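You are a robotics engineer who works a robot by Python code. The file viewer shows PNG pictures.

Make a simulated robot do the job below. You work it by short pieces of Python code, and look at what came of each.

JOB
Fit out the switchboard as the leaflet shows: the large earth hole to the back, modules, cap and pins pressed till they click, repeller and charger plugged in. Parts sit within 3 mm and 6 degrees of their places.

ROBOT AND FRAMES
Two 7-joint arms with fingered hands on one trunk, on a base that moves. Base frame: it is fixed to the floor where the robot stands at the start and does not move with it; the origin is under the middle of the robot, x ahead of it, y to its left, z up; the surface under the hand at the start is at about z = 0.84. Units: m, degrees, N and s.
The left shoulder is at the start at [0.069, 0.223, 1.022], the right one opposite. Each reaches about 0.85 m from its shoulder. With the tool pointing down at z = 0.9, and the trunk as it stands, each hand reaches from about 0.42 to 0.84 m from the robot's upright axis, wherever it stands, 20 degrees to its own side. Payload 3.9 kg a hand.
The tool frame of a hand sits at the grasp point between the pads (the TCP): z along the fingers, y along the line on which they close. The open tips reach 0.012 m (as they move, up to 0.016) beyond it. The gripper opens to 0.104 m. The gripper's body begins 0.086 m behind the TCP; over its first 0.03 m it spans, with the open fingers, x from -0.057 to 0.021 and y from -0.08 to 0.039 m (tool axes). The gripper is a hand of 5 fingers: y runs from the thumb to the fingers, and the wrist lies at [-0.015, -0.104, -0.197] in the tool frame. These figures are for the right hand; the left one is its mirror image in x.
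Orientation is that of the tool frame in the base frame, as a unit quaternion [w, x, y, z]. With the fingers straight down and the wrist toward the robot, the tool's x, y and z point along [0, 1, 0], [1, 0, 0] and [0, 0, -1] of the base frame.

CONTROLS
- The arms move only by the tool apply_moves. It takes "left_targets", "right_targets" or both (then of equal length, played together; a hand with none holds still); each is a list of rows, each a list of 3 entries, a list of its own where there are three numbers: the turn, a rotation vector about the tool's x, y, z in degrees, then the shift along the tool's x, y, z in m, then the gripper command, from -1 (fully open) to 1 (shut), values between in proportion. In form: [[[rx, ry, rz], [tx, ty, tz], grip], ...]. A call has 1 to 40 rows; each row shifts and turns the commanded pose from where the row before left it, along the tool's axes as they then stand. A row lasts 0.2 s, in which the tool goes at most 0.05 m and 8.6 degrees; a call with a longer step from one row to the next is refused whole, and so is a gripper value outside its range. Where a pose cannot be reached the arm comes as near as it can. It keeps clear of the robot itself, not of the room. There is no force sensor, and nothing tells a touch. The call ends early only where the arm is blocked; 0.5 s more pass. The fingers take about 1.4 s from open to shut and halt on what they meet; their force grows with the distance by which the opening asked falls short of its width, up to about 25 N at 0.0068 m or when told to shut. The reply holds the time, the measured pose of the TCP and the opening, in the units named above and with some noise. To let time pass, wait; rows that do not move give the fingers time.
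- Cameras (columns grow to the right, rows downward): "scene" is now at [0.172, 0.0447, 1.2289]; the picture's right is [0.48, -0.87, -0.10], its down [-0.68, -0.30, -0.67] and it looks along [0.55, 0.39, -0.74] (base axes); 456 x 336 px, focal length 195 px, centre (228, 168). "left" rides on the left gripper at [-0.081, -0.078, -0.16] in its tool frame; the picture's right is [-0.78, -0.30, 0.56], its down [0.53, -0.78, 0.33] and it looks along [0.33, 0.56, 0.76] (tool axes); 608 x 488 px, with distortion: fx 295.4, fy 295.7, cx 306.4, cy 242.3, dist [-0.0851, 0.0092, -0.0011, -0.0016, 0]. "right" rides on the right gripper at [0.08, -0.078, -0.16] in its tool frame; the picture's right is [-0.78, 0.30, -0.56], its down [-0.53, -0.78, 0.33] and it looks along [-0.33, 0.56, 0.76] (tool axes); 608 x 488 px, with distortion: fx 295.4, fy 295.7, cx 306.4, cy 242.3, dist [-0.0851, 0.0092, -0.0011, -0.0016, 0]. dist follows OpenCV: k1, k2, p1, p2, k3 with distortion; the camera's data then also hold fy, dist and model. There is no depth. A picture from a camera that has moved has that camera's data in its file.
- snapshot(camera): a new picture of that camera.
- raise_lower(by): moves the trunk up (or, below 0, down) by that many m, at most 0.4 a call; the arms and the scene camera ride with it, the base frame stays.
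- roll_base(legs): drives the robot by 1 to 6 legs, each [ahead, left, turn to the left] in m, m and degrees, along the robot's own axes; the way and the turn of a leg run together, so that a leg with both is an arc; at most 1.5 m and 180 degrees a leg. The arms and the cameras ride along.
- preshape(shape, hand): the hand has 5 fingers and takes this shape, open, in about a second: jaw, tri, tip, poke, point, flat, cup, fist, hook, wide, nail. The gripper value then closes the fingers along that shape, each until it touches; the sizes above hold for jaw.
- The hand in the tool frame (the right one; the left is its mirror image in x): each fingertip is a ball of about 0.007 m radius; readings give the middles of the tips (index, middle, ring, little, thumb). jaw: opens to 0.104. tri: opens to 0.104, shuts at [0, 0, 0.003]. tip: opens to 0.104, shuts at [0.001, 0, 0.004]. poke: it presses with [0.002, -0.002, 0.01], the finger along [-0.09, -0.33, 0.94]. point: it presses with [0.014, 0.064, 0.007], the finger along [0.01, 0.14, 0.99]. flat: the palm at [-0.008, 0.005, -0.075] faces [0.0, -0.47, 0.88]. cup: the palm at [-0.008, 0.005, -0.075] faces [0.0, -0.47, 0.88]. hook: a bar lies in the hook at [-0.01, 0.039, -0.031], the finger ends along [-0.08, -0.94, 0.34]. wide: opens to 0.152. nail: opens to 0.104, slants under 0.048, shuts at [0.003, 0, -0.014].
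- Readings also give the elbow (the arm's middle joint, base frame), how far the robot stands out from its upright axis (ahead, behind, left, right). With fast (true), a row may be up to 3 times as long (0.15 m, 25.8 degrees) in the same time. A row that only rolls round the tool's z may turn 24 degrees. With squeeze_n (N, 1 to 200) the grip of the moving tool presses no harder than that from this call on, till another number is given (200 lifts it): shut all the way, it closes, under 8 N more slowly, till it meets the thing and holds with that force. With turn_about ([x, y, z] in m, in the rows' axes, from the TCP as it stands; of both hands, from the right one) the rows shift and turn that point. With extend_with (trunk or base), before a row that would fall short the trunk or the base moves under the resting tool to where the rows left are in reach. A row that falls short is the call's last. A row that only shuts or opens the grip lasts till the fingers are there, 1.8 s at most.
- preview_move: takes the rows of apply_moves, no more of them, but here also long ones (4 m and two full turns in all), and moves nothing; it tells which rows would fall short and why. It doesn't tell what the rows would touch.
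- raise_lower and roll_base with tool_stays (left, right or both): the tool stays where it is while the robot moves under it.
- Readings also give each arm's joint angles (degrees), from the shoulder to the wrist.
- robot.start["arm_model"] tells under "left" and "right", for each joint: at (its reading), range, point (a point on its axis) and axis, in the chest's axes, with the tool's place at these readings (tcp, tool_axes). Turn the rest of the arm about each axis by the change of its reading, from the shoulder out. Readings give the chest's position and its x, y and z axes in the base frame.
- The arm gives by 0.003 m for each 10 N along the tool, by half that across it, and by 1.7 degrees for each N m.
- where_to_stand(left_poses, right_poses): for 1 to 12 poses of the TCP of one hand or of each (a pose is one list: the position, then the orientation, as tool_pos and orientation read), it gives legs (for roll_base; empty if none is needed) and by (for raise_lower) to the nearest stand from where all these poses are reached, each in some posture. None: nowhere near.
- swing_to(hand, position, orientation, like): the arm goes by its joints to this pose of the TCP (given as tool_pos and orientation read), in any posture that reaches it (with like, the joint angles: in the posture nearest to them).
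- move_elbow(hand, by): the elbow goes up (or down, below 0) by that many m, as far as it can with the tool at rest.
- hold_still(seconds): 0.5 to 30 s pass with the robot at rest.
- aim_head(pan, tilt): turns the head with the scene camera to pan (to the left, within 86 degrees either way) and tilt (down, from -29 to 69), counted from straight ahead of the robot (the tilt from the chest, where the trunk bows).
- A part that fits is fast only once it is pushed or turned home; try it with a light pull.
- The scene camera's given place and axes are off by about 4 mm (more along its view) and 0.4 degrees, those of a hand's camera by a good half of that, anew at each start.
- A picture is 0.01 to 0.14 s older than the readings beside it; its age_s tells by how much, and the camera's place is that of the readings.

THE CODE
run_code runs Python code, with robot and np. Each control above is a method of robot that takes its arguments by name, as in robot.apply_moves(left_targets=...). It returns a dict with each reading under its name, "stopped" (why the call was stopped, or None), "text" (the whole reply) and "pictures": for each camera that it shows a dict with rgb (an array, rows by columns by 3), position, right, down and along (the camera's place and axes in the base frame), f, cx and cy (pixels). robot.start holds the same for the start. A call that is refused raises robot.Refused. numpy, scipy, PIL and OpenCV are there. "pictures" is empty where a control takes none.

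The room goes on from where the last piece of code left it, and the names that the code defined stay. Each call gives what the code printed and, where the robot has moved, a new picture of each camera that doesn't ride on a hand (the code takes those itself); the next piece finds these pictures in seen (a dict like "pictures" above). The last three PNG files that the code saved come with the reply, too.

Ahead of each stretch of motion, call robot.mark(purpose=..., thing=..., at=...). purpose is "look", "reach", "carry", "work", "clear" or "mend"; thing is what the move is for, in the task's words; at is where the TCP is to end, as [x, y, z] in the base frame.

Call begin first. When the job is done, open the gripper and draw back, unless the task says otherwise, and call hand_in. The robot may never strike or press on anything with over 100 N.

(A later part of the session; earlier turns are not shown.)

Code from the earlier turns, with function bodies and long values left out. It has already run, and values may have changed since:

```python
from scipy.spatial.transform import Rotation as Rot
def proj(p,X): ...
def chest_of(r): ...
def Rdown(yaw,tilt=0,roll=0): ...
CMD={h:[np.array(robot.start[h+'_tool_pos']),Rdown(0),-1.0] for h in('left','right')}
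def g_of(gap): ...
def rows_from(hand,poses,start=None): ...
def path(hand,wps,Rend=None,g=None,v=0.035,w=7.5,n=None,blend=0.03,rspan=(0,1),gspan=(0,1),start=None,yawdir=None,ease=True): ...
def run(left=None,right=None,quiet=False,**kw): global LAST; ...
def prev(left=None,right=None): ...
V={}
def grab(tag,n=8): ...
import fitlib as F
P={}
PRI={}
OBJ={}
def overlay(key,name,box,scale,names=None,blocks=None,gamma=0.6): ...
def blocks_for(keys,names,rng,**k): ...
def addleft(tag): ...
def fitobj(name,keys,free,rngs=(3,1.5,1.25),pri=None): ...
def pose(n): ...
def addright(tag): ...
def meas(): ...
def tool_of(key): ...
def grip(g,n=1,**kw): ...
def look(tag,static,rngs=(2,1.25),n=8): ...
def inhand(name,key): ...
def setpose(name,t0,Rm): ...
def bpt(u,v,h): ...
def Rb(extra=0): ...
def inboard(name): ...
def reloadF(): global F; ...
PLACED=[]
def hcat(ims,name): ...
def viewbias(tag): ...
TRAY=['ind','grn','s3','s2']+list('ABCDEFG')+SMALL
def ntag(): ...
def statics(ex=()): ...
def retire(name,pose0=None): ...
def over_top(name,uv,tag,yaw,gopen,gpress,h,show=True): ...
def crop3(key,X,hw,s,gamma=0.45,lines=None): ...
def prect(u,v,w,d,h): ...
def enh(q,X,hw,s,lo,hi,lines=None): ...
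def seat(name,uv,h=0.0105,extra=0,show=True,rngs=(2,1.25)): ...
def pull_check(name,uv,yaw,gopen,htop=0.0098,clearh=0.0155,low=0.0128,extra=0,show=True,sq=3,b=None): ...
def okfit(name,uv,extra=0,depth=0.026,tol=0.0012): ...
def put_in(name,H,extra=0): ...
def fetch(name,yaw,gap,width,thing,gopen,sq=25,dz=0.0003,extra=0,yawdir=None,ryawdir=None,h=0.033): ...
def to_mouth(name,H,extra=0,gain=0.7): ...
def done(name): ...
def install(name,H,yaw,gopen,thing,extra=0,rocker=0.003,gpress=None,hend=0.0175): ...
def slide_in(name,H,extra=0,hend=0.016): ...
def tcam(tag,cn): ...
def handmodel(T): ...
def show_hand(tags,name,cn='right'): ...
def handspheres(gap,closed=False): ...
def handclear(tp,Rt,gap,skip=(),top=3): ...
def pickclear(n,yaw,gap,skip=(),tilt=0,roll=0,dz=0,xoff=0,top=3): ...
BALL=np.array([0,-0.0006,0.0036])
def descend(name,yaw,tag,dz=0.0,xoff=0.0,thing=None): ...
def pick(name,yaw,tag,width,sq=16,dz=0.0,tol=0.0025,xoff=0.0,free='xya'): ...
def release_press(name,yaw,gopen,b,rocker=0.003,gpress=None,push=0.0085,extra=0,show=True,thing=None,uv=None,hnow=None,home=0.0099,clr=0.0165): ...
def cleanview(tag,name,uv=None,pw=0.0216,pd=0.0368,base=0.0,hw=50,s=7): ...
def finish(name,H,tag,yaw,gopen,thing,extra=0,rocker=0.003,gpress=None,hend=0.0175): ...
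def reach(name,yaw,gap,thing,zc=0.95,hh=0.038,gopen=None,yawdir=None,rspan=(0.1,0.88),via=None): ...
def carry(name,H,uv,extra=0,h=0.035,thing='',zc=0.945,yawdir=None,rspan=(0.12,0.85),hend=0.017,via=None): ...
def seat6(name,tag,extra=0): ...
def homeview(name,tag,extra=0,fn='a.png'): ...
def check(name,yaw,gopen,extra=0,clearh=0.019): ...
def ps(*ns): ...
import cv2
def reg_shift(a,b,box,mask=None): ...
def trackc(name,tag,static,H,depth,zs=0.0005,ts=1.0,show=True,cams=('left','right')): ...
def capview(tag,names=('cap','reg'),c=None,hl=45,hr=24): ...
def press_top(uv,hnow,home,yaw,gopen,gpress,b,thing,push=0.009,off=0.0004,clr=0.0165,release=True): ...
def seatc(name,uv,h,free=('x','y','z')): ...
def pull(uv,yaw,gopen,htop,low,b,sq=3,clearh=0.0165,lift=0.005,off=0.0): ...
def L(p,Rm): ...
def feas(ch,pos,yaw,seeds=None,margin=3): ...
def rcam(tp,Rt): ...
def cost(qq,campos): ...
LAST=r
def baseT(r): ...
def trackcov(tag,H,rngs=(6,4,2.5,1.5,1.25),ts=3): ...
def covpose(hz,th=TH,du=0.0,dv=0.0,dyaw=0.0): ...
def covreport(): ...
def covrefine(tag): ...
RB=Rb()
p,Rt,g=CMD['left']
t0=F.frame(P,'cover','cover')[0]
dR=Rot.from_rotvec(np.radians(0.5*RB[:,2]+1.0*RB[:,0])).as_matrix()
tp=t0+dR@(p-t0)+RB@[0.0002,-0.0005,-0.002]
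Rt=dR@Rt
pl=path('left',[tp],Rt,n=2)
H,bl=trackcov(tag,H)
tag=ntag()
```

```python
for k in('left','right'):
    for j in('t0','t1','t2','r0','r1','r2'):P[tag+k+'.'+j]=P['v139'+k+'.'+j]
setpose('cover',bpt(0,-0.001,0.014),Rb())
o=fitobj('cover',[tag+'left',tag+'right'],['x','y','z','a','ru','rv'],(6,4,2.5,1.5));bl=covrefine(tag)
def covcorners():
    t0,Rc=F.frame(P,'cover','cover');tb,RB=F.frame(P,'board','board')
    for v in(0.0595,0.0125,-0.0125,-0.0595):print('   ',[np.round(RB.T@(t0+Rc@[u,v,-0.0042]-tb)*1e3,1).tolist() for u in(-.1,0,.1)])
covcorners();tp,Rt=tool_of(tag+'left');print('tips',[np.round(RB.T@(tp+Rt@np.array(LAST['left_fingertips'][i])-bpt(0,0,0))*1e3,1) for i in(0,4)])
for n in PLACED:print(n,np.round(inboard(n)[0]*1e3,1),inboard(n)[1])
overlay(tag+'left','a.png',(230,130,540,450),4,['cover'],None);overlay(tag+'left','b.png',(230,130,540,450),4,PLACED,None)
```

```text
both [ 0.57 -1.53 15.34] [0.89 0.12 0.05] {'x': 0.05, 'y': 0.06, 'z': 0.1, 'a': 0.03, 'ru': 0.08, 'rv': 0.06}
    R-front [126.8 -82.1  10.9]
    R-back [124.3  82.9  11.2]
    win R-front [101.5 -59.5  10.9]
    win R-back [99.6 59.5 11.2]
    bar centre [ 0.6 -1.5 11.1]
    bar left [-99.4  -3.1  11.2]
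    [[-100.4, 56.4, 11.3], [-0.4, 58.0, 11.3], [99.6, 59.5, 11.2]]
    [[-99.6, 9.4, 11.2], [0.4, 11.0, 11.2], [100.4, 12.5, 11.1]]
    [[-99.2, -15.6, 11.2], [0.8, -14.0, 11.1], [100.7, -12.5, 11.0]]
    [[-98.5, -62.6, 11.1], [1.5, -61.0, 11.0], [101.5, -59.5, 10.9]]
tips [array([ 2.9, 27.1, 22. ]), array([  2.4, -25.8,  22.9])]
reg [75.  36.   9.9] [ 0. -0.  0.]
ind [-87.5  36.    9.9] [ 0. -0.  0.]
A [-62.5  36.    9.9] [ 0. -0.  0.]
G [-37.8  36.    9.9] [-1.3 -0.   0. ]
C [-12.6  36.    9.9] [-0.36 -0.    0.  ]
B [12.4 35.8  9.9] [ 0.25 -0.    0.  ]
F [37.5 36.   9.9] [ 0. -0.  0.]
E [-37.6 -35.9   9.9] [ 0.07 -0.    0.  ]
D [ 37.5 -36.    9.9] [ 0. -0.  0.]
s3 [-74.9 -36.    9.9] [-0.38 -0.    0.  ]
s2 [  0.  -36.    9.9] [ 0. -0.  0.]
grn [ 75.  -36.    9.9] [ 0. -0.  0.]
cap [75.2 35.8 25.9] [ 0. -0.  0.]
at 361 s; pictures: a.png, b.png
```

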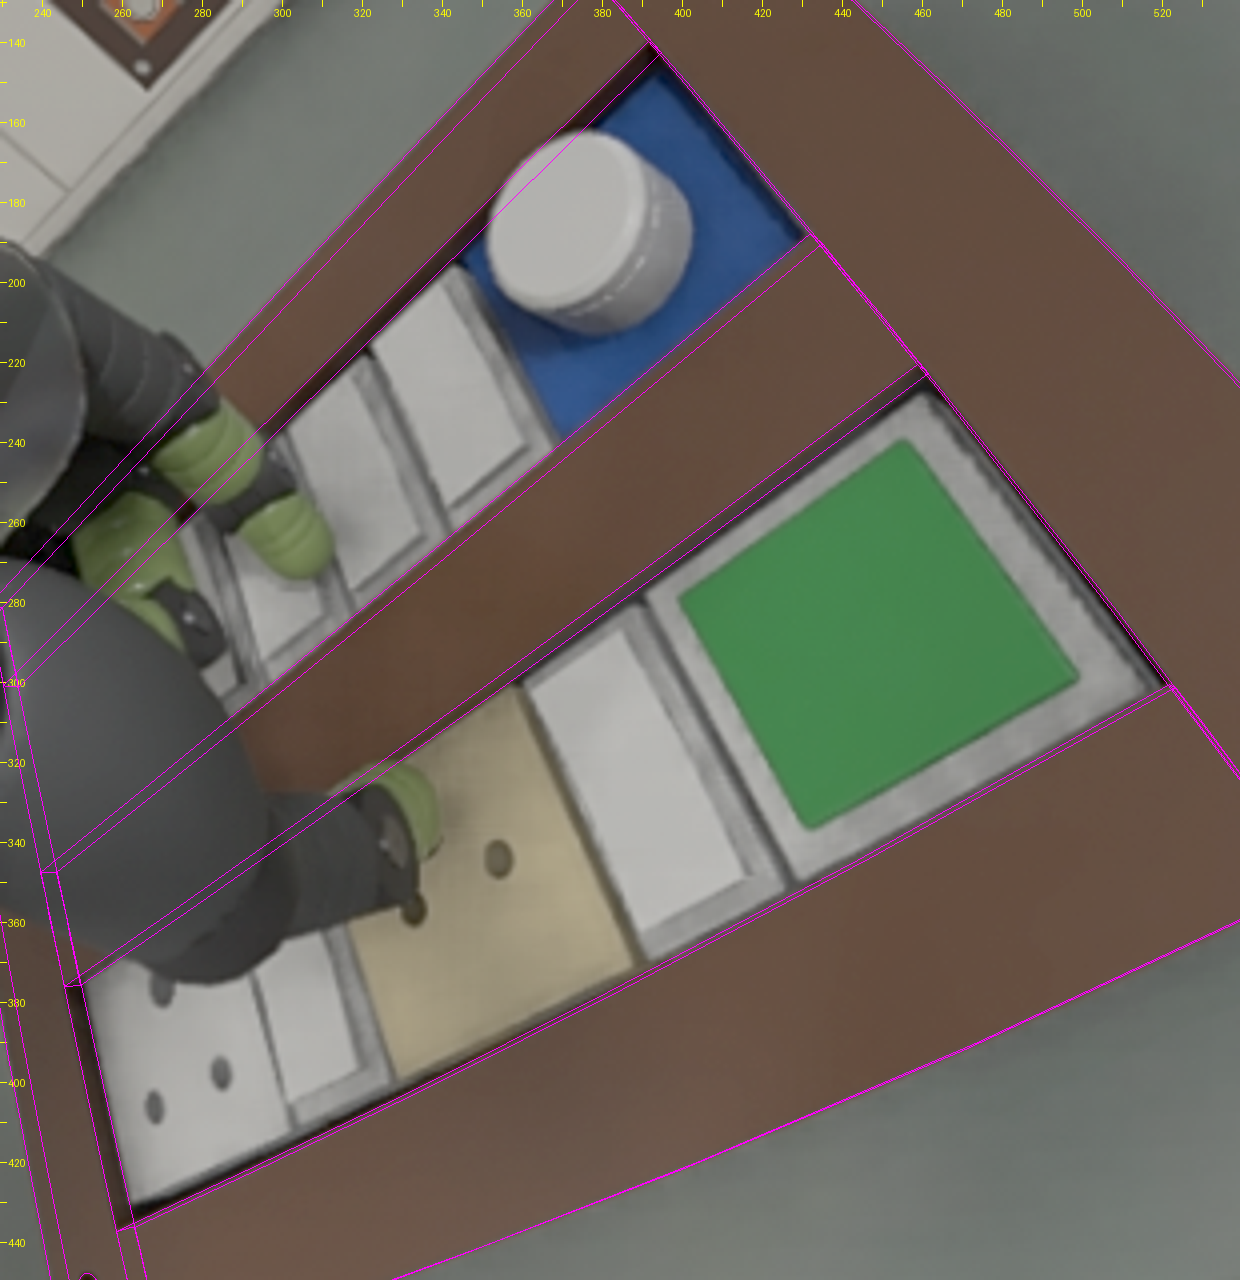

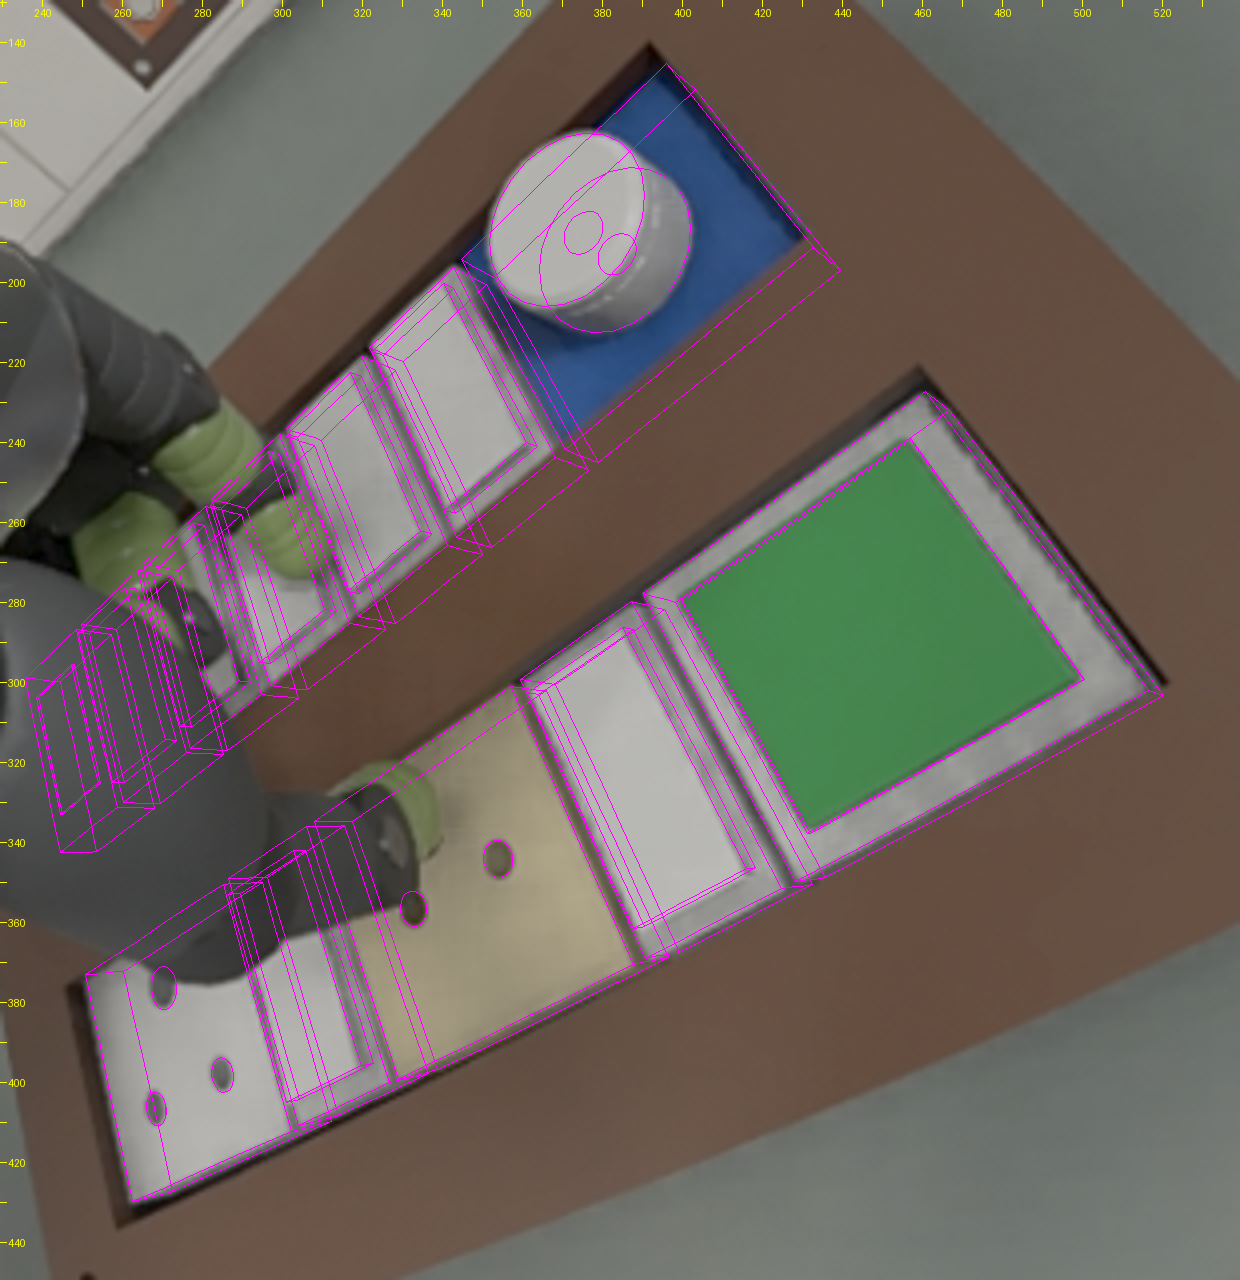

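```python
P['Ct']=0.005
def tipsb(tag):
    tp,Rt=tool_of(tag+'left');return [RB.T@(tp+Rt@np.array(LAST['left_fingertips'][i])-bpt(0,0,0)) for i in(0,4)]
def covlook(rngs=(3,2,1.5),prevtag=None):
    tag=ntag();look(tag,statics(),(3,1.5,1.25));fitobj('cover',[tag+'left',tag+'right'],['x','y','z','a','ru','rv'],rngs)
    ks=[tag+'left',tag+'right'];vk=[k+'.%s%d'%(a,i) for k in ks for a in 'tr' for i in range(3)]
    for rng in(1.5,1.25):
        bl=blocks_for(ks,['cover']+statics(),rng);F.solve(P,bl,vk+['cover.'+k for k in('x','y','z','a','ru','rv')],PRI,proj,c=0.5)
    t,a,_=inboard('cover');r_=np.concatenate([b['r'] for b in bl if b['name']=='cover']);print('  cover',np.round(t*1e3,2),a,len(r_),round(float(r_.std()),2),'tips',np.round(np.array(tipsb(tag))*1e3,1).tolist());return tag
th=np.array(LAST['left_fingertips'][4]);Rn=Rdown(19.9,-7,0)
goal=bpt(-0.017,-0.0245,0.0192);tpn=goal-Rn@th;b=np.array([-0.001,-0.001,0.0006])
robot.mark(purpose='mend',thing='cover frame',at=tpn.tolist())
pl=path('left',[(CMD['left'][0]+tpn-b)/2+[0,0,0.003],tpn-b],Rn,n=4,blend=0.005);r=prev(pl);assert 'every row' in r['text']
run(pl+[pl[-1]]);tag=covlook()
```

```text
every row is in reach
left fingertips at the last pose, as now bent (base frame): [[0.413, 0.428, 0.903], [0.375, 0.424, 0.95], [0.366, 0.437, 0.959], [0.36, 0.448, 0.966], [0.364, 0.41, 0.898]]
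left t 362.2 pos [0.3881, 0.4158, 0.9048] err mm [-2.  -5.7  1. ] ypr [20.35 -6.69 -0.37] gap 0.0362 q [140.7, 128.0, -91.8, 129.8, 71.0, -87.5, 22.6]
v141 tool by view [0.3875 0.4174 0.9052] [20.29 -6.93 -0.4 ] minus reading mm [-0.6  1.6  0.4]
  cover [ 0.43 -1.37 14.95] [0.9  0.19 0.06] 1125 0.27 tips [[-14.5, 22.0, 24.4], [-11.8, -26.4, 19.6]]
at 362 s; pictures: scene
```

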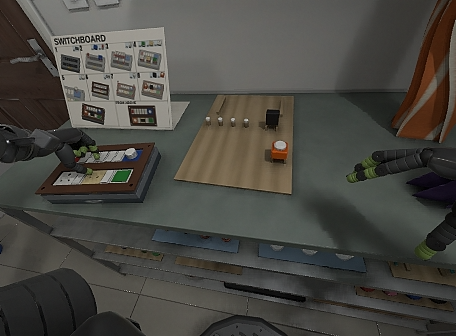

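```python
def nudge(d,n=2,dR=None):
    p,Rt,g=CMD['left'];pl=path('left',[p+RB@np.array(d)*1e-3],Rt if dR is None else dR@Rt,n=n,ease=False);run(pl+[pl[-1]])
nudge([-4,5.5,-0.6],3);tag=covlook();overlay(tag+'right','b.png',(70,40,250,160),6,[],None)
```

```text
left t 363.1 pos [0.3908, 0.4233, 0.9067] err mm [-3.1 -3.8  3.5] ypr [20.34 -6.62 -0.28] gap 0.0336 q [140.4, 127.3, -91.9, 128.4, 71.0, -87.1, 22.1]
v142 tool by view [0.3902 0.4228 0.9061] [20.29 -6.7  -0.44] minus reading mm [-0.6 -0.5 -0.6]
  cover [ 0.47 -1.27 14.9 ] [0.9  0.07 0.02] 1069 0.3 tips [[-18.6, 26.4, 25.2], [-19.5, -23.2, 19.6]]
at 363 s; pictures: scene, b.png
```

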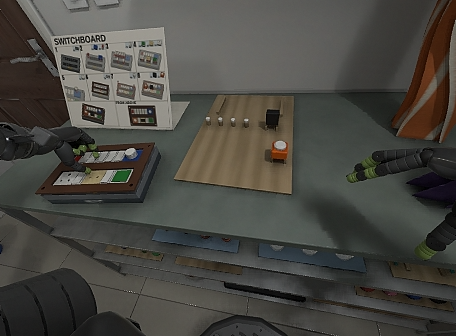

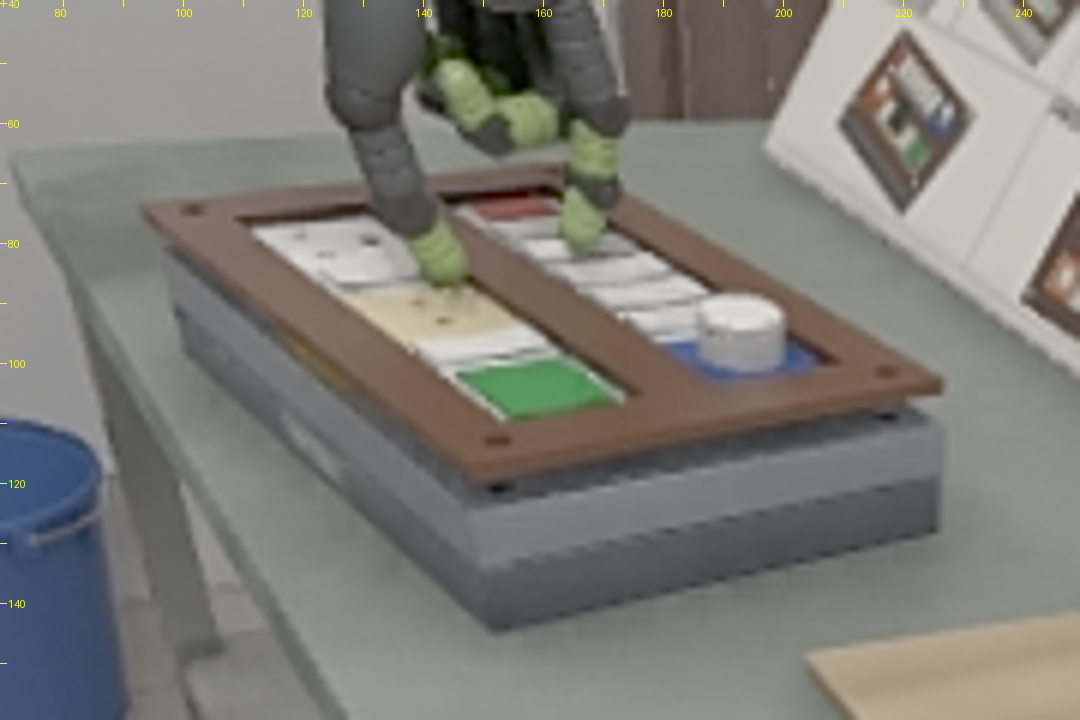

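```python
print(LAST['left_fingertips'][0],LAST['left_fingertips'][4])
nudge([-0.3,2.0,0.3],2);tag=covlook();print(LAST['left_fingertips'][0],LAST['left_fingertips'][4])
c_=bpt(-0.018,-0.018,0.015);hcat([crop3('v142left',c_,45,8,0.55),crop3(tag+'left',c_,45,8,0.55)],'a.png');overlay(tag+'right','b.png',(70,40,250,160),6,[],None)
```

```text
[-0.0002, 0.0238, 0.0042] [0.001, -0.0261, 0.004]
left t 363.8 pos [0.3905, 0.4243, 0.9049] err mm [-5.2 -3.8  1.4] ypr [20.33 -6.65 -0.12] gap 0.0358 q [140.3, 127.1, -92.0, 128.1, 70.9, -86.9, 21.9]
v143 tool by view [0.3912 0.4248 0.9057] [20.36 -6.62 -0.26] minus reading mm [0.7 0.5 0.8]
  cover [ 0.44 -1.35 15.08] [0.99 0.03 0.11] 1047 0.31 tips [[-20.2, 28.0, 24.8], [-21.5, -21.4, 20.3]]
[-0.0002, 0.0238, 0.0042] [0.0014, -0.0258, 0.003]
at 364 s; pictures: scene, a.png, b.png
```

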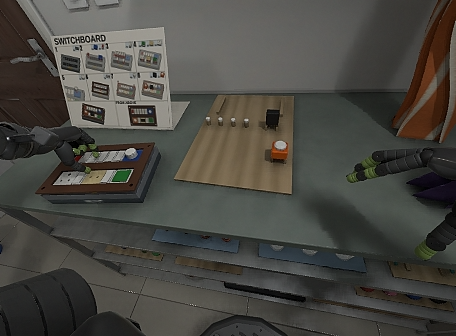

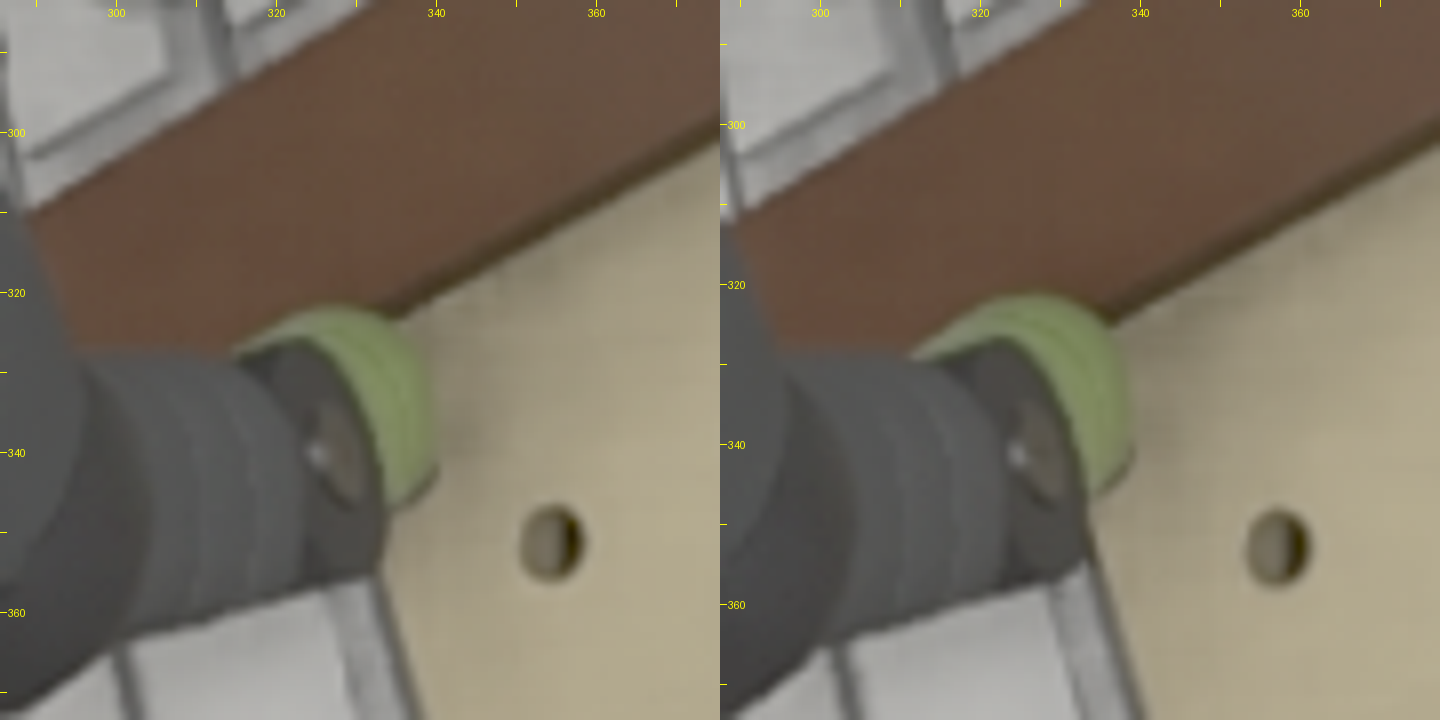

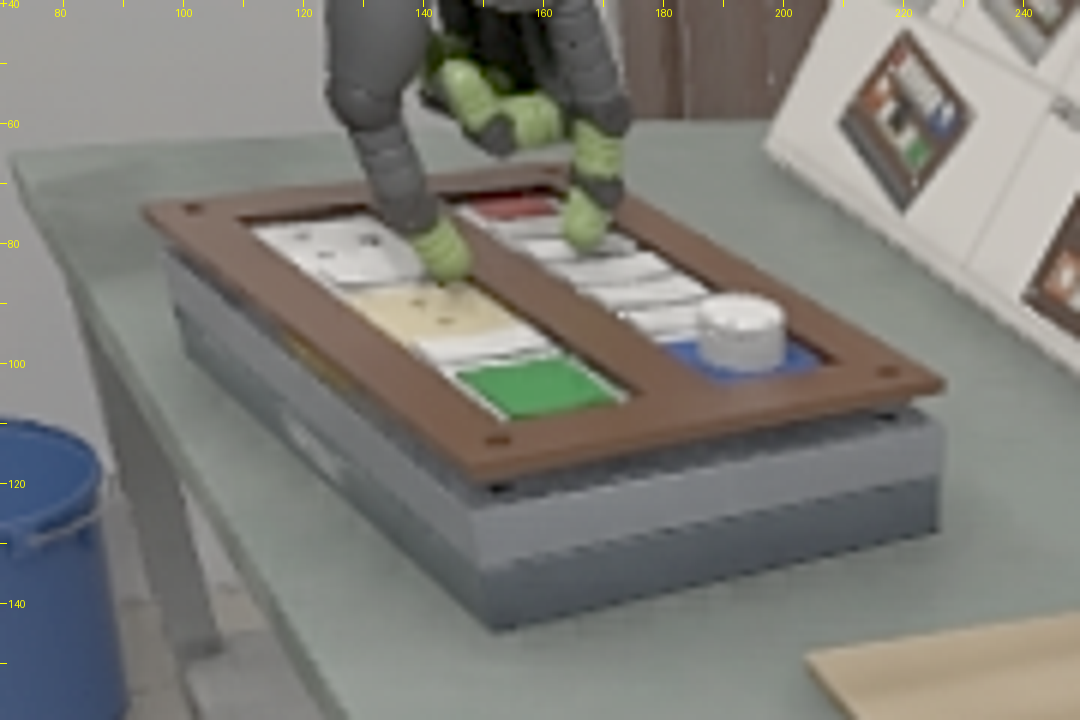

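```python
nudge([0.3,1.8,-0.4],2);tag=covlook();print(LAST['left_fingertips'][0],LAST['left_fingertips'][4]);overlay(tag+'right','b.png',(70,40,250,160),6,[],None)
```

```text
left t 364.6 pos [0.393, 0.4259, 0.9064] err mm [-4.5 -2.5  3.3] ypr [20.24 -6.65 -0.12] gap 0.0353 q [140.2, 126.9, -92.3, 128.0, 70.7, -86.6, 22.0]
v144 tool by view [0.393  0.4251 0.905 ] [20.32 -6.63 -0.13] minus reading mm [-0.  -0.8 -1.4]
  cover [-1.22 -0.04 10.79] [0.84 1.13 1.07] 522 0.43 tips [[-19.9, 29.8, 24.1], [-20.5, -18.0, 19.3]]
[-0.0002, 0.0238, 0.0042] [0.0008, -0.0242, 0.0035]
at 365 s; pictures: scene, b.png
```

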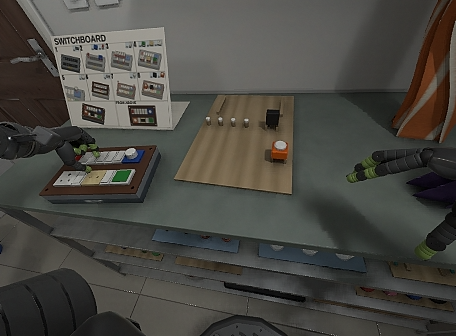

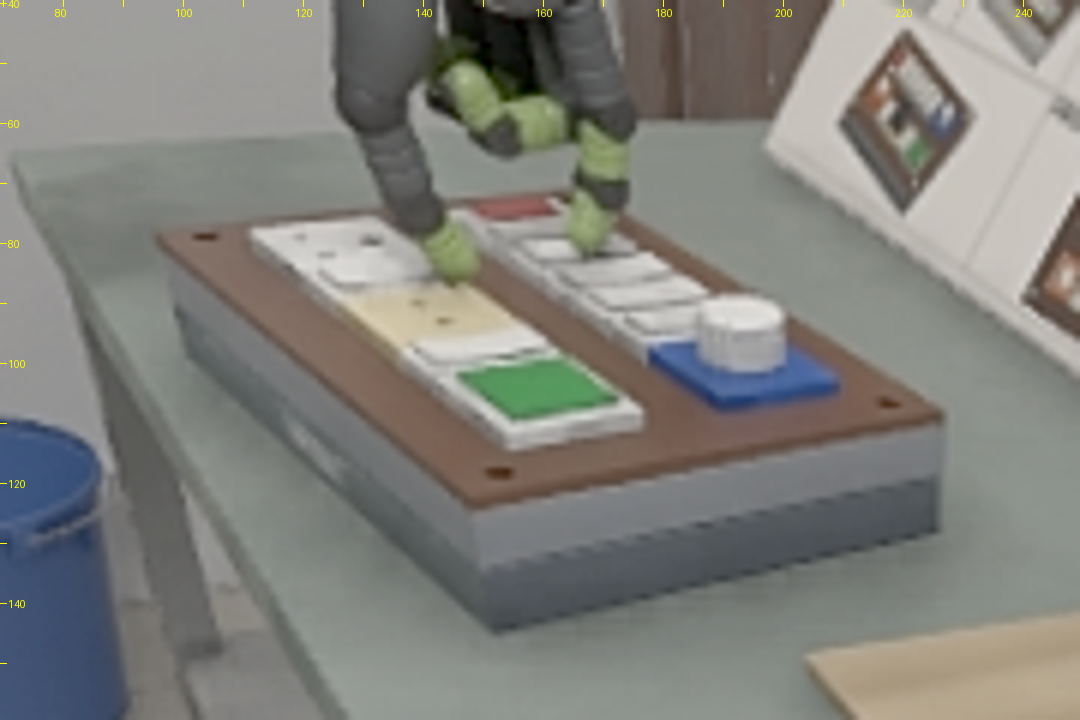

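```python
setpose('cover',bpt(0,0,0.005),Rb())
ks=[tag+'left',tag+'right'];vk=[k+'.%s%d'%(a,i) for k in ks for a in 'tr' for i in range(3)]
for rng in(3,2,1.5,1.25):
    bl=blocks_for(ks,['cover']+statics(),rng);F.solve(P,bl,vk+['cover.'+k for k in('x','y','z','a','ru','rv')],PRI,proj,c=0.5)
t,a,_=inboard('cover');r_=np.concatenate([b['r'] for b in bl if b['name']=='cover']);print('  cover',np.round(t*1e3,2),a,len(r_),round(float(r_.std()),2))
overlay(tag+'left','a.png',(200,100,608,488),3,['cover'],None)
ch=chest_of(LAST)
for n in('pin1','pin2','pin3','pin4'):
    print(n,pose(n),[(y,pickclear(n,y,0.022,top=1)[0][:2],int(feas(ch,F.frame(P,n,'pin')[0],y)[1]*1e3)) for y in(-80,-60,-40,-20,0,20)])
HOLE={'FL':(-0.113,-0.068),'BL':(-0.113,0.068),'BR':(0.113,0.068),'FR':(0.113,-0.068)}
for k,uv in HOLE.items():
    o=[]
    for y in(-90,-70,-50,-30,-10,10,30):
        q,e,_=feas(ch,bpt(*uv,0.014),y);hc=handclear(bpt(*uv,0.0165),Rdown(y),0.022,skip=('cover','board'),top=1)[0]
        o.append('%d:%s/%s%.0f'%(y,'q2=%d,q4=%d,q6=%d'%(q[1],q[3],q[5]) if e<5e-4 else 'X',hc[1],hc[0]))
    print(k,' '.join(o))
```

```text
cover [ 0.01 -0.39  4.86] [ 0.13 -0.04 -0.06] 756 0.12
pin1 [ 0.6911  0.2397  0.8722 -1.2149  0.      0.    ] [(-80, (8.5, 'pin2'), 0), (-60, (10.4, 'pin2'), 0), (-40, (16.1, 'pin2'), 0), (-20, (23.3, 'pin2'), 0), (0, (29.9, 'pin2'), 0), (20, (28.5, 'pin2'), 0)]
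pin2 [0.6985 0.1973 0.8721 0.1353 0.     0.    ] [(-80, (2.7, 'pin1'), 0), (-60, (5.8, 'pin1'), 0), (-40, (13.4, 'pin1'), 0), (-20, (22.1, 'pin1'), 0), (0, (28.6, 'pin1'), 0), (20, (28.4, 'pin3'), 0)]
pin3 [ 0.7054  0.1547  0.8724 -0.0295  0.      0.    ] [(-80, (3.1, 'pin2'), 0), (-60, (6.3, 'pin2'), 0), (-40, (13.9, 'pin2'), 0), (-20, (22.4, 'pin2'), 0), (0, (28.9, 'pin2'), 0), (20, (28.3, 'pin4'), 0)]
pin4 [0.7126 0.1124 0.8723 0.0091 0.     0.    ] [(-80, (2.7, 'pin3'), 0), (-60, (5.7, 'pin3'), 0), (-40, (13.4, 'pin3'), 0), (-20, (22.0, 'pin3'), 0), (0, (28.6, 'pin3'), 0), (20, (29.5, 'pin3'), 0)]
FL -90:q2=115,q4=80,q6=-111/s39 -70:q2=118,q4=83,q6=-112/s33 -50:q2=122,q4=89,q6=-112/s3-2 -30:q2=127,q4=97,q6=-106/s3-4 -10:q2=132,q4=106,q6=-99/s3-1 10:q2=135,q4=114,q6=-97/s34 30:q2=136,q4=121,q6=-98/s310
BL -90:q2=103,q4=41,q6=-112/ind-2 -70:q2=92,q4=51,q6=-111/ind3 -50:q2=100,q4=62,q6=-102/ind9 -30:q2=107,q4=74,q6=-93/ind14 -10:q2=112,q4=85,q6=-86/ind15 10:q2=116,q4=95,q6=-83/ind9 30:q2=116,q4=102,q6=-85/ind3
BR -90:q2=85,q4=85,q6=-94/reg8 -70:q2=91,q4=93,q6=-84/reg2 -50:q2=97,q4=101,q6=-77/reg-4 -30:q2=101,q4=110,q6=-73/reg-5 -10:q2=103,q4=118,q6=-73/reg-3 10:q2=101,q4=123,q6=-79/reg3 30:q2=96,q4=126,q6=-89/reg9
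FR -90:q2=106,q4=116,q6=-98/grn-4 -70:q2=113,q4=121,q6=-92/grn2 -50:q2=118,q4=128,q6=-88/grn8 -30:q2=121,q4=135,q6=-86/grn14 -10:X/grn16 10:X/grn10 30:X/grn4
at 365 s; pictures: a.png
```

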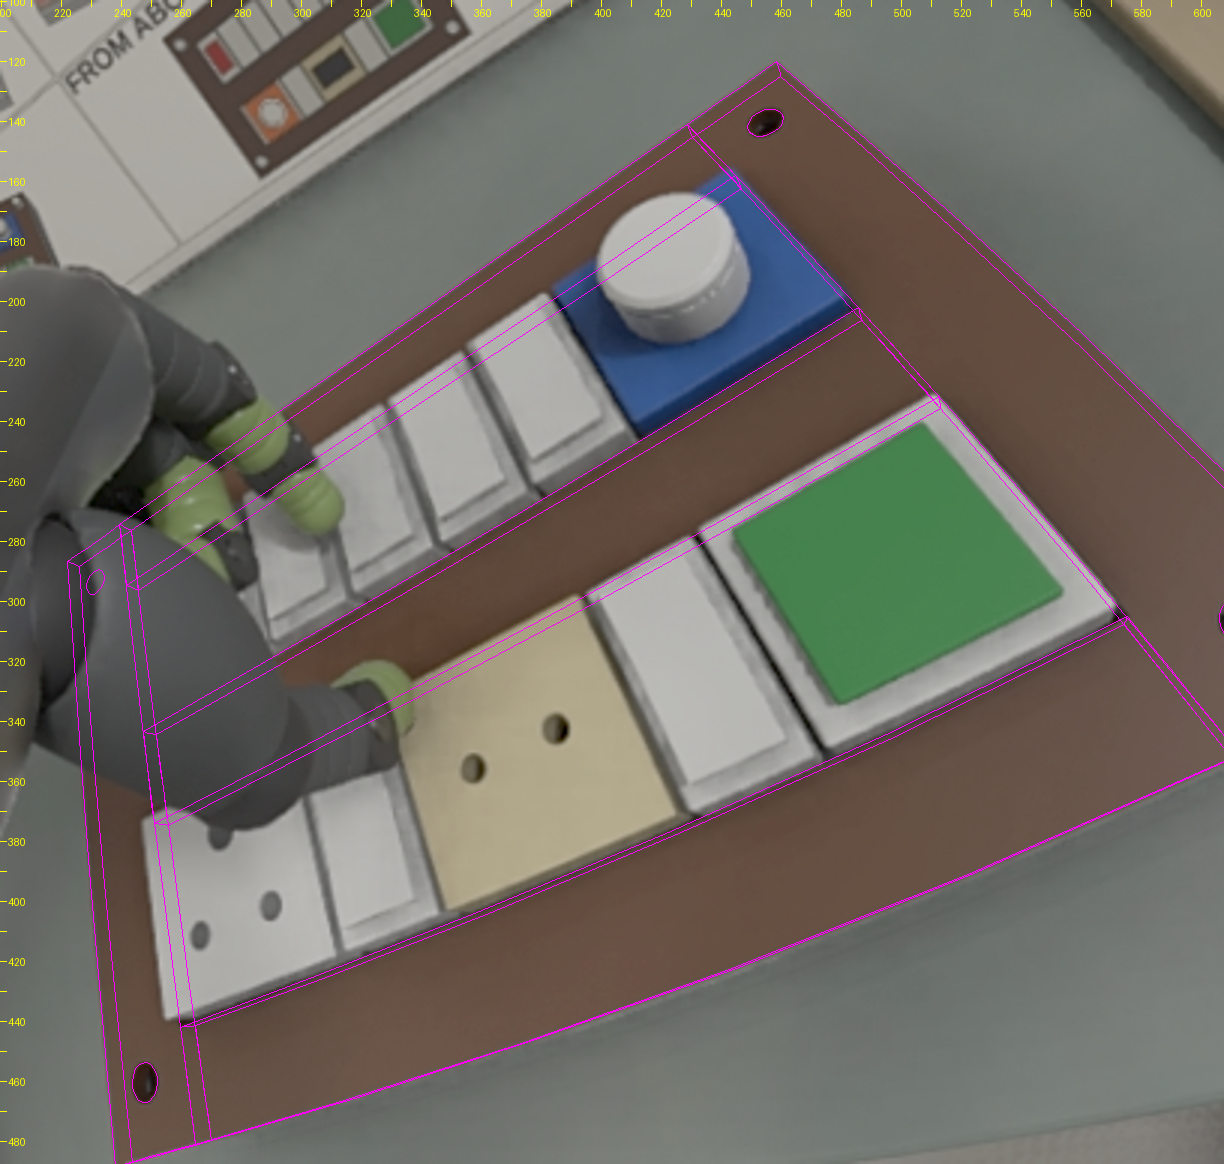

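```python
setpose('cover',bpt(0.0,-0.0004,0.005),Rb(0.13));PLACED.append('cover')
from matplotlib.path import Path as MPath
```

```text
Traceback (most recent call last):
  File "code146", line 2, in <module>
    from matplotlib.path import Path as MPath
ModuleNotFoundError: No module named 'matplotlib'
at 365 s; pictures: none, as the robot has not moved
```

```python
LEAF=np.array([(0.64,0.355),(0.55,0.78),(0.69,0.81),(0.78,0.385)],np.float32)
def leafclear(pl):
    S_=[(s[0],s[1]) for s in handspheres(0.04)]+[(np.array([x,y,-0.1]),0.0) for x in(-0.021,0.057) for y in(-0.08,0.045)]+[(np.array([-0.081,-0.078,-0.16]),0.035),(np.array([0.015,-0.104,-0.197]),0.06)]
    return round(min(-cv2.pointPolygonTest(LEAF,tuple(float(v) for v in(p+Rm@s)[:2]),True)-r for p,Rm,g in pl for s,r in S_),3)
def go(pl,**kw):
    r=robot.preview_move(left_targets=rows_from('left',pl));lc=leafclear(pl)
    if 'every row' not in r['text'] or lc<0.025:print(r['text'],'leaflet',lc);raise RuntimeError('path refused by own check')
    return run(pl+[pl[-1]],**kw)
def reach2(name,yaw,gap,thing,zc=0.95,hh=0.03,gopen=None,via=None,yawdir=None,rspan=(0.1,0.85),b=np.zeros(3)):
    c=F.frame(P,name,OBJ[name])[0];Rg=Rdown(yaw);p0,R0_,g0=CMD['left']
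    robot.mark(purpose='reach',thing=thing,at=c.tolist());c=c-[0,0,0.0036]-Rg@BALL-b
    s=[p0,R0_,g0];pl=[]
    if gopen is not None:s=[p0,R0_,g_of(gopen)];pl=[tuple(s)]
    pl+=path('left',[[p0[0],p0[1],zc]]+(via or [])+[[c[0],c[1],max(zc-0.015,c[2]+hh+0.025)],c+[0,0,hh]],Rg,g=g_of(gap),rspan=rspan,gspan=(0.15,0.6),start=s,blend=0.04,v=0.04,yawdir=yawdir)
    return go(pl)
def locpin(name,free='xy'):
    tag=ntag();look(tag,statics([name]),(3,1.5,1.25));old=pose(name);o=fitobj(name,[tag+'left',tag+'right'],list(free),(3,2,1.25))
    t0=F.frame(P,name,OBJ[name])[0];tp,Rt=tool_of(tag+'left');T=tp+np.array(LAST['left_fingertips'])[[0,4]]@Rt.T
    print(' ',name,pose(name),'moved',np.round((pose(name)-old)[:3]*1e3,1),o[1:],'tips from part (tool axes)',np.round((T-t0)@Rt*1e3,1).tolist());return tag
reach2('pin1',20,0.023,'pin',via=[[0.55,0.26,0.95]]);tag=locpin('pin1')
c=F.frame(P,'pin1','pin')[0];ls=[(w,(255,0,255)) for w in F.wire(P,'pin1','pin')]
hcat([crop3(tag+'left',c,36,10,0.55,ls),crop3(tag+'right',c,20,18,0.55,ls)],'a.png')
```

```text
left t 368.2 pos [0.687, 0.2405, 0.901] err mm [-4.7  0.6 -1.2] ypr [20.36 -0.03  0.16] gap 0.0223 q [120.1, 62.2, -101.5, 93.3, 67.0, -74.6, 60.4]
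v145 tool by view [0.6871 0.2388 0.9007] [20.38 -0.1  -0.06] minus reading mm [ 0.1 -1.7 -0.3]
  pin1 [ 0.6912  0.2394  0.8722 -1.2149  0.      0.    ] moved [ 0.1 -0.3  0. ] ({'x': 0.12, 'y': 0.14}, 59, 0.24) tips from part (tool axes) [[1.5, 13.9, -24.0], [0.8, -24.5, -25.6]]
at 368 s; pictures: scene, a.png
```

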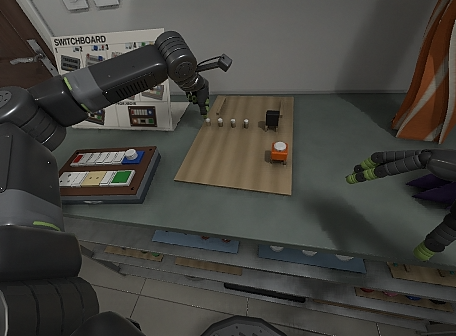

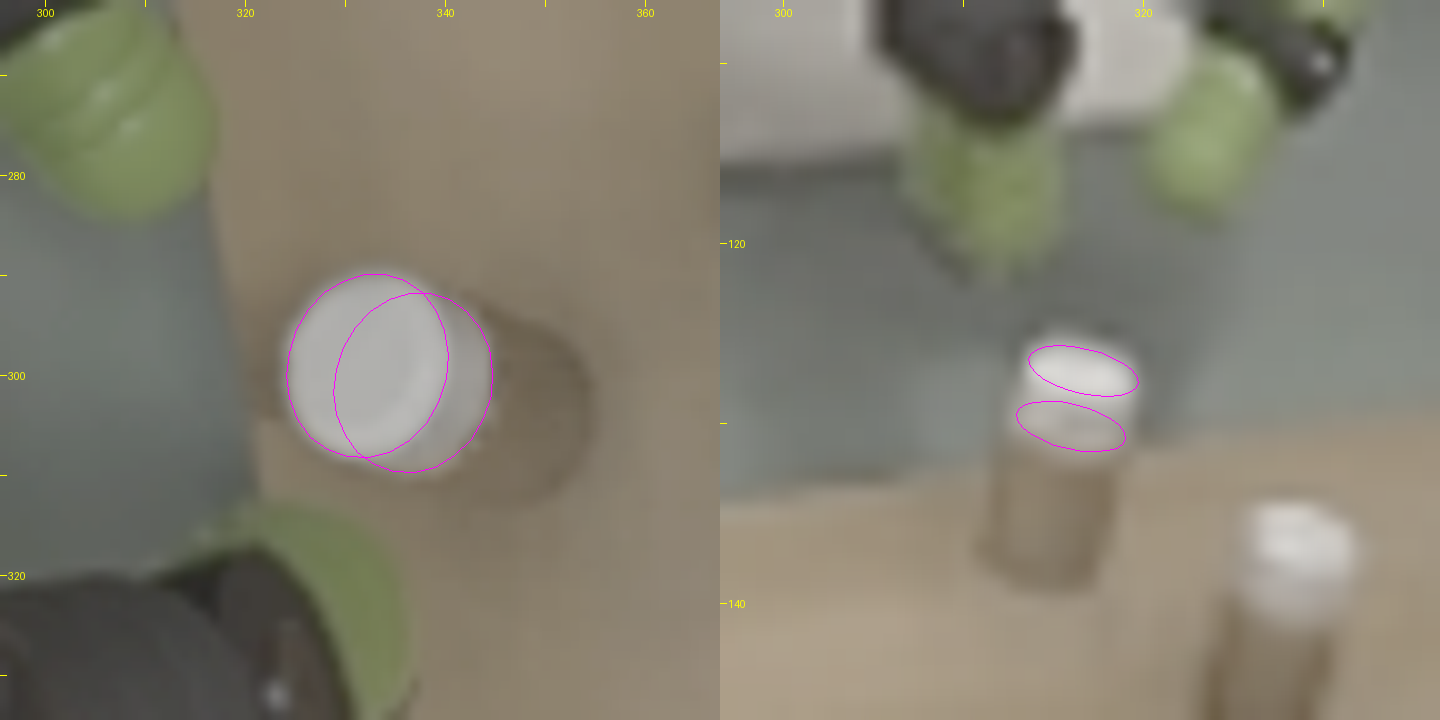

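```python
CMD['left'][0]=CMD['left'][0]+[-0.0040,-0.0008,-0.0005];V[tag]['cmd'][0]=CMD['left'][0].copy();print(viewbias(tag))
def pinchpt():
    T=np.array(LAST['left_fingertips'])[[0,4]];return T.mean(0)+[0,0.0004,0]
def down_to(name,yaw,tag,below=0.003,gain=0.7):
    c=F.frame(P,name,OBJ[name])[0];Rg=Rdown(yaw);tg=c-[0,0,below]-Rg@np.array([0,0.0,0.0034]);b=viewbias(tag)*gain
    h=CMD['left'][0][2]-(tg-b)[2];pl=path('left',[tg-b+[0,0,h*0.6],tg-b],Rg,v=0.014,blend=0.008,rspan=(0,0.5));return run(pl+[pl[-1]])
down_to('pin1',20,tag);tag=locpin('pin1')
ls=[(w,(255,0,255)) for w in F.wire(P,'pin1','pin')];hcat([crop3(tag+'left',c,36,10,0.55,ls),crop3(tag+'right',c,20,18,0.55,ls)],'a.png')
```

```text
[-0.0006 -0.0003 -0.0009]
left t 369.4 pos [0.6913, 0.2397, 0.8716] err mm [-0.4  0.1 -1.6] ypr [20.36 -0.03  0.16] gap 0.0223 q [120.0, 62.0, -105.6, 93.3, 66.0, -70.7, 62.4]
v146 tool by view [0.692  0.2391 0.8719] [20.42 -0.09 -0.04] minus reading mm [ 0.7 -0.6  0.3]
  pin1 [ 0.6912  0.2394  0.8722 -1.2149  0.      0.    ] moved [0. 0. 0.] ({'x': 0.18, 'y': 0.16}, 33, 0.33) tips from part (tool axes) [[0.1, 18.5, 4.9], [-0.6, -19.9, 3.3]]
at 369 s; pictures: scene, a.png
```

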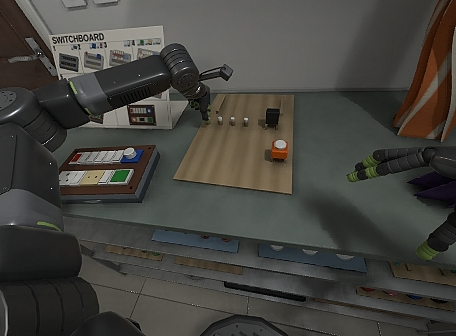

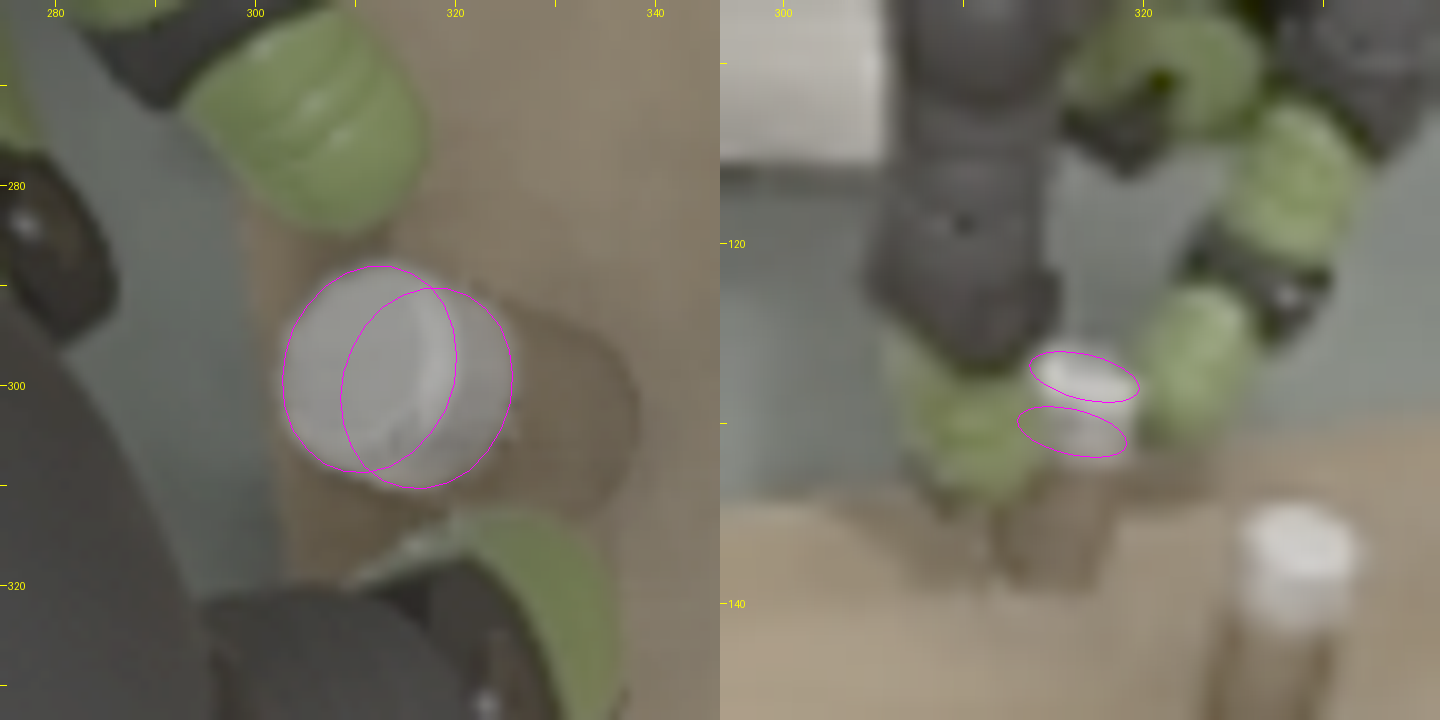

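```python
def close_lift(name,thing,at,sq=10,ups=(0.004,0.011,0.02,0.03,0.03)):
    retire(name);r=grip(1.0,squeeze_n=sq);T=LAST['left_fingertips'];print('  tips',T[0],T[4])
    tag=ntag();look(tag,statics([name]),(3,1.5,1.25));o=fitobj(name,[tag+'left'],['x','y'],(2.5,1.5,1.25));H=inhand(name,tag+'left');print('  inhand',np.round(H[0]*1e3,1),o[1:])
    assert 0.02<T[0][1]-T[4][1]<0.031
    TRAY.remove(name);robot.mark(purpose='carry',thing=thing,at=list(map(float,at)));p,Rt,g=CMD['left'];run([(p+[0,0,dz],Rt,g) for dz in ups]);return H
P['pin1.a']=20.4
H=close_lift('pin1','pin',bpt(-0.113,-0.068,0.017));tag=ntag();setpose('pin1',meas()[0]+meas()[1]@H[0],meas()[1]@H[1]);look(tag,statics(),(3,1.5,1.25));tp,Rt=tool_of(tag+'left');setpose('pin1',tp+Rt@H[0],Rt@H[1])
print(LAST['left_fingertips'][0],LAST['left_fingertips'][4])
c=F.frame(P,'pin1','pin')[0];th=np.linspace(0,2*np.pi,25);ls=[(w,(255,0,255)) for w in F.wire(P,'pin1','pin')]+[(c+np.c_[0.003*np.cos(th),0.003*np.sin(th),np.full(25,-h_)],col) for h_,col in((0.02,(0,255,0)),(0.024,(255,255,0)))]
hcat([crop3(tag+'left',c-[0,0,0.01],30,12,0.55),crop3(tag+'right',c-[0,0,0.015],18,20,0.55)],'a.png');hcat([crop3(tag+'left',c-[0,0,0.01],30,12,0.55,ls),crop3(tag+'right',c-[0,0,0.015],18,20,0.55,ls)],'b.png')
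```

```text
left t 370.7 pos [0.6917, 0.2396, 0.8714] err mm [ 0.   0.  -1.8] ypr [20.36 -0.03  0.16] gap 0.0088 q [120.0, 61.9, -105.6, 93.3, 66.0, -70.7, 62.4]
  tips [-0.0008, 0.0108, 0.0038] [0.0004, -0.0138, 0.0032]
v147 tool by view [0.6921 0.2391 0.8717] [20.43 -0.07 -0.03] minus reading mm [ 0.4 -0.5  0.3]
  inhand [ 0.6 -0.8 -0.5] ({'x': 0.47, 'y': 0.29}, 10, 0.14)
left t 372.0 pos [0.692, 0.2409, 0.9014] err mm [ 0.3  1.3 -1.8] ypr [20.36 -0.03  0.16] gap 0.0076 q [122.2, 61.4, -103.5, 92.0, 68.1, -73.9, 59.8]
v148 tool by view [0.6922 0.2401 0.9023] [20.43 -0.02 -0.04] minus reading mm [ 0.2 -0.8  0.9]
[-0.0008, 0.0108, 0.0038] [0.0004, -0.0138, 0.0032]
at 372 s; pictures: scene, a.png, b.png
```

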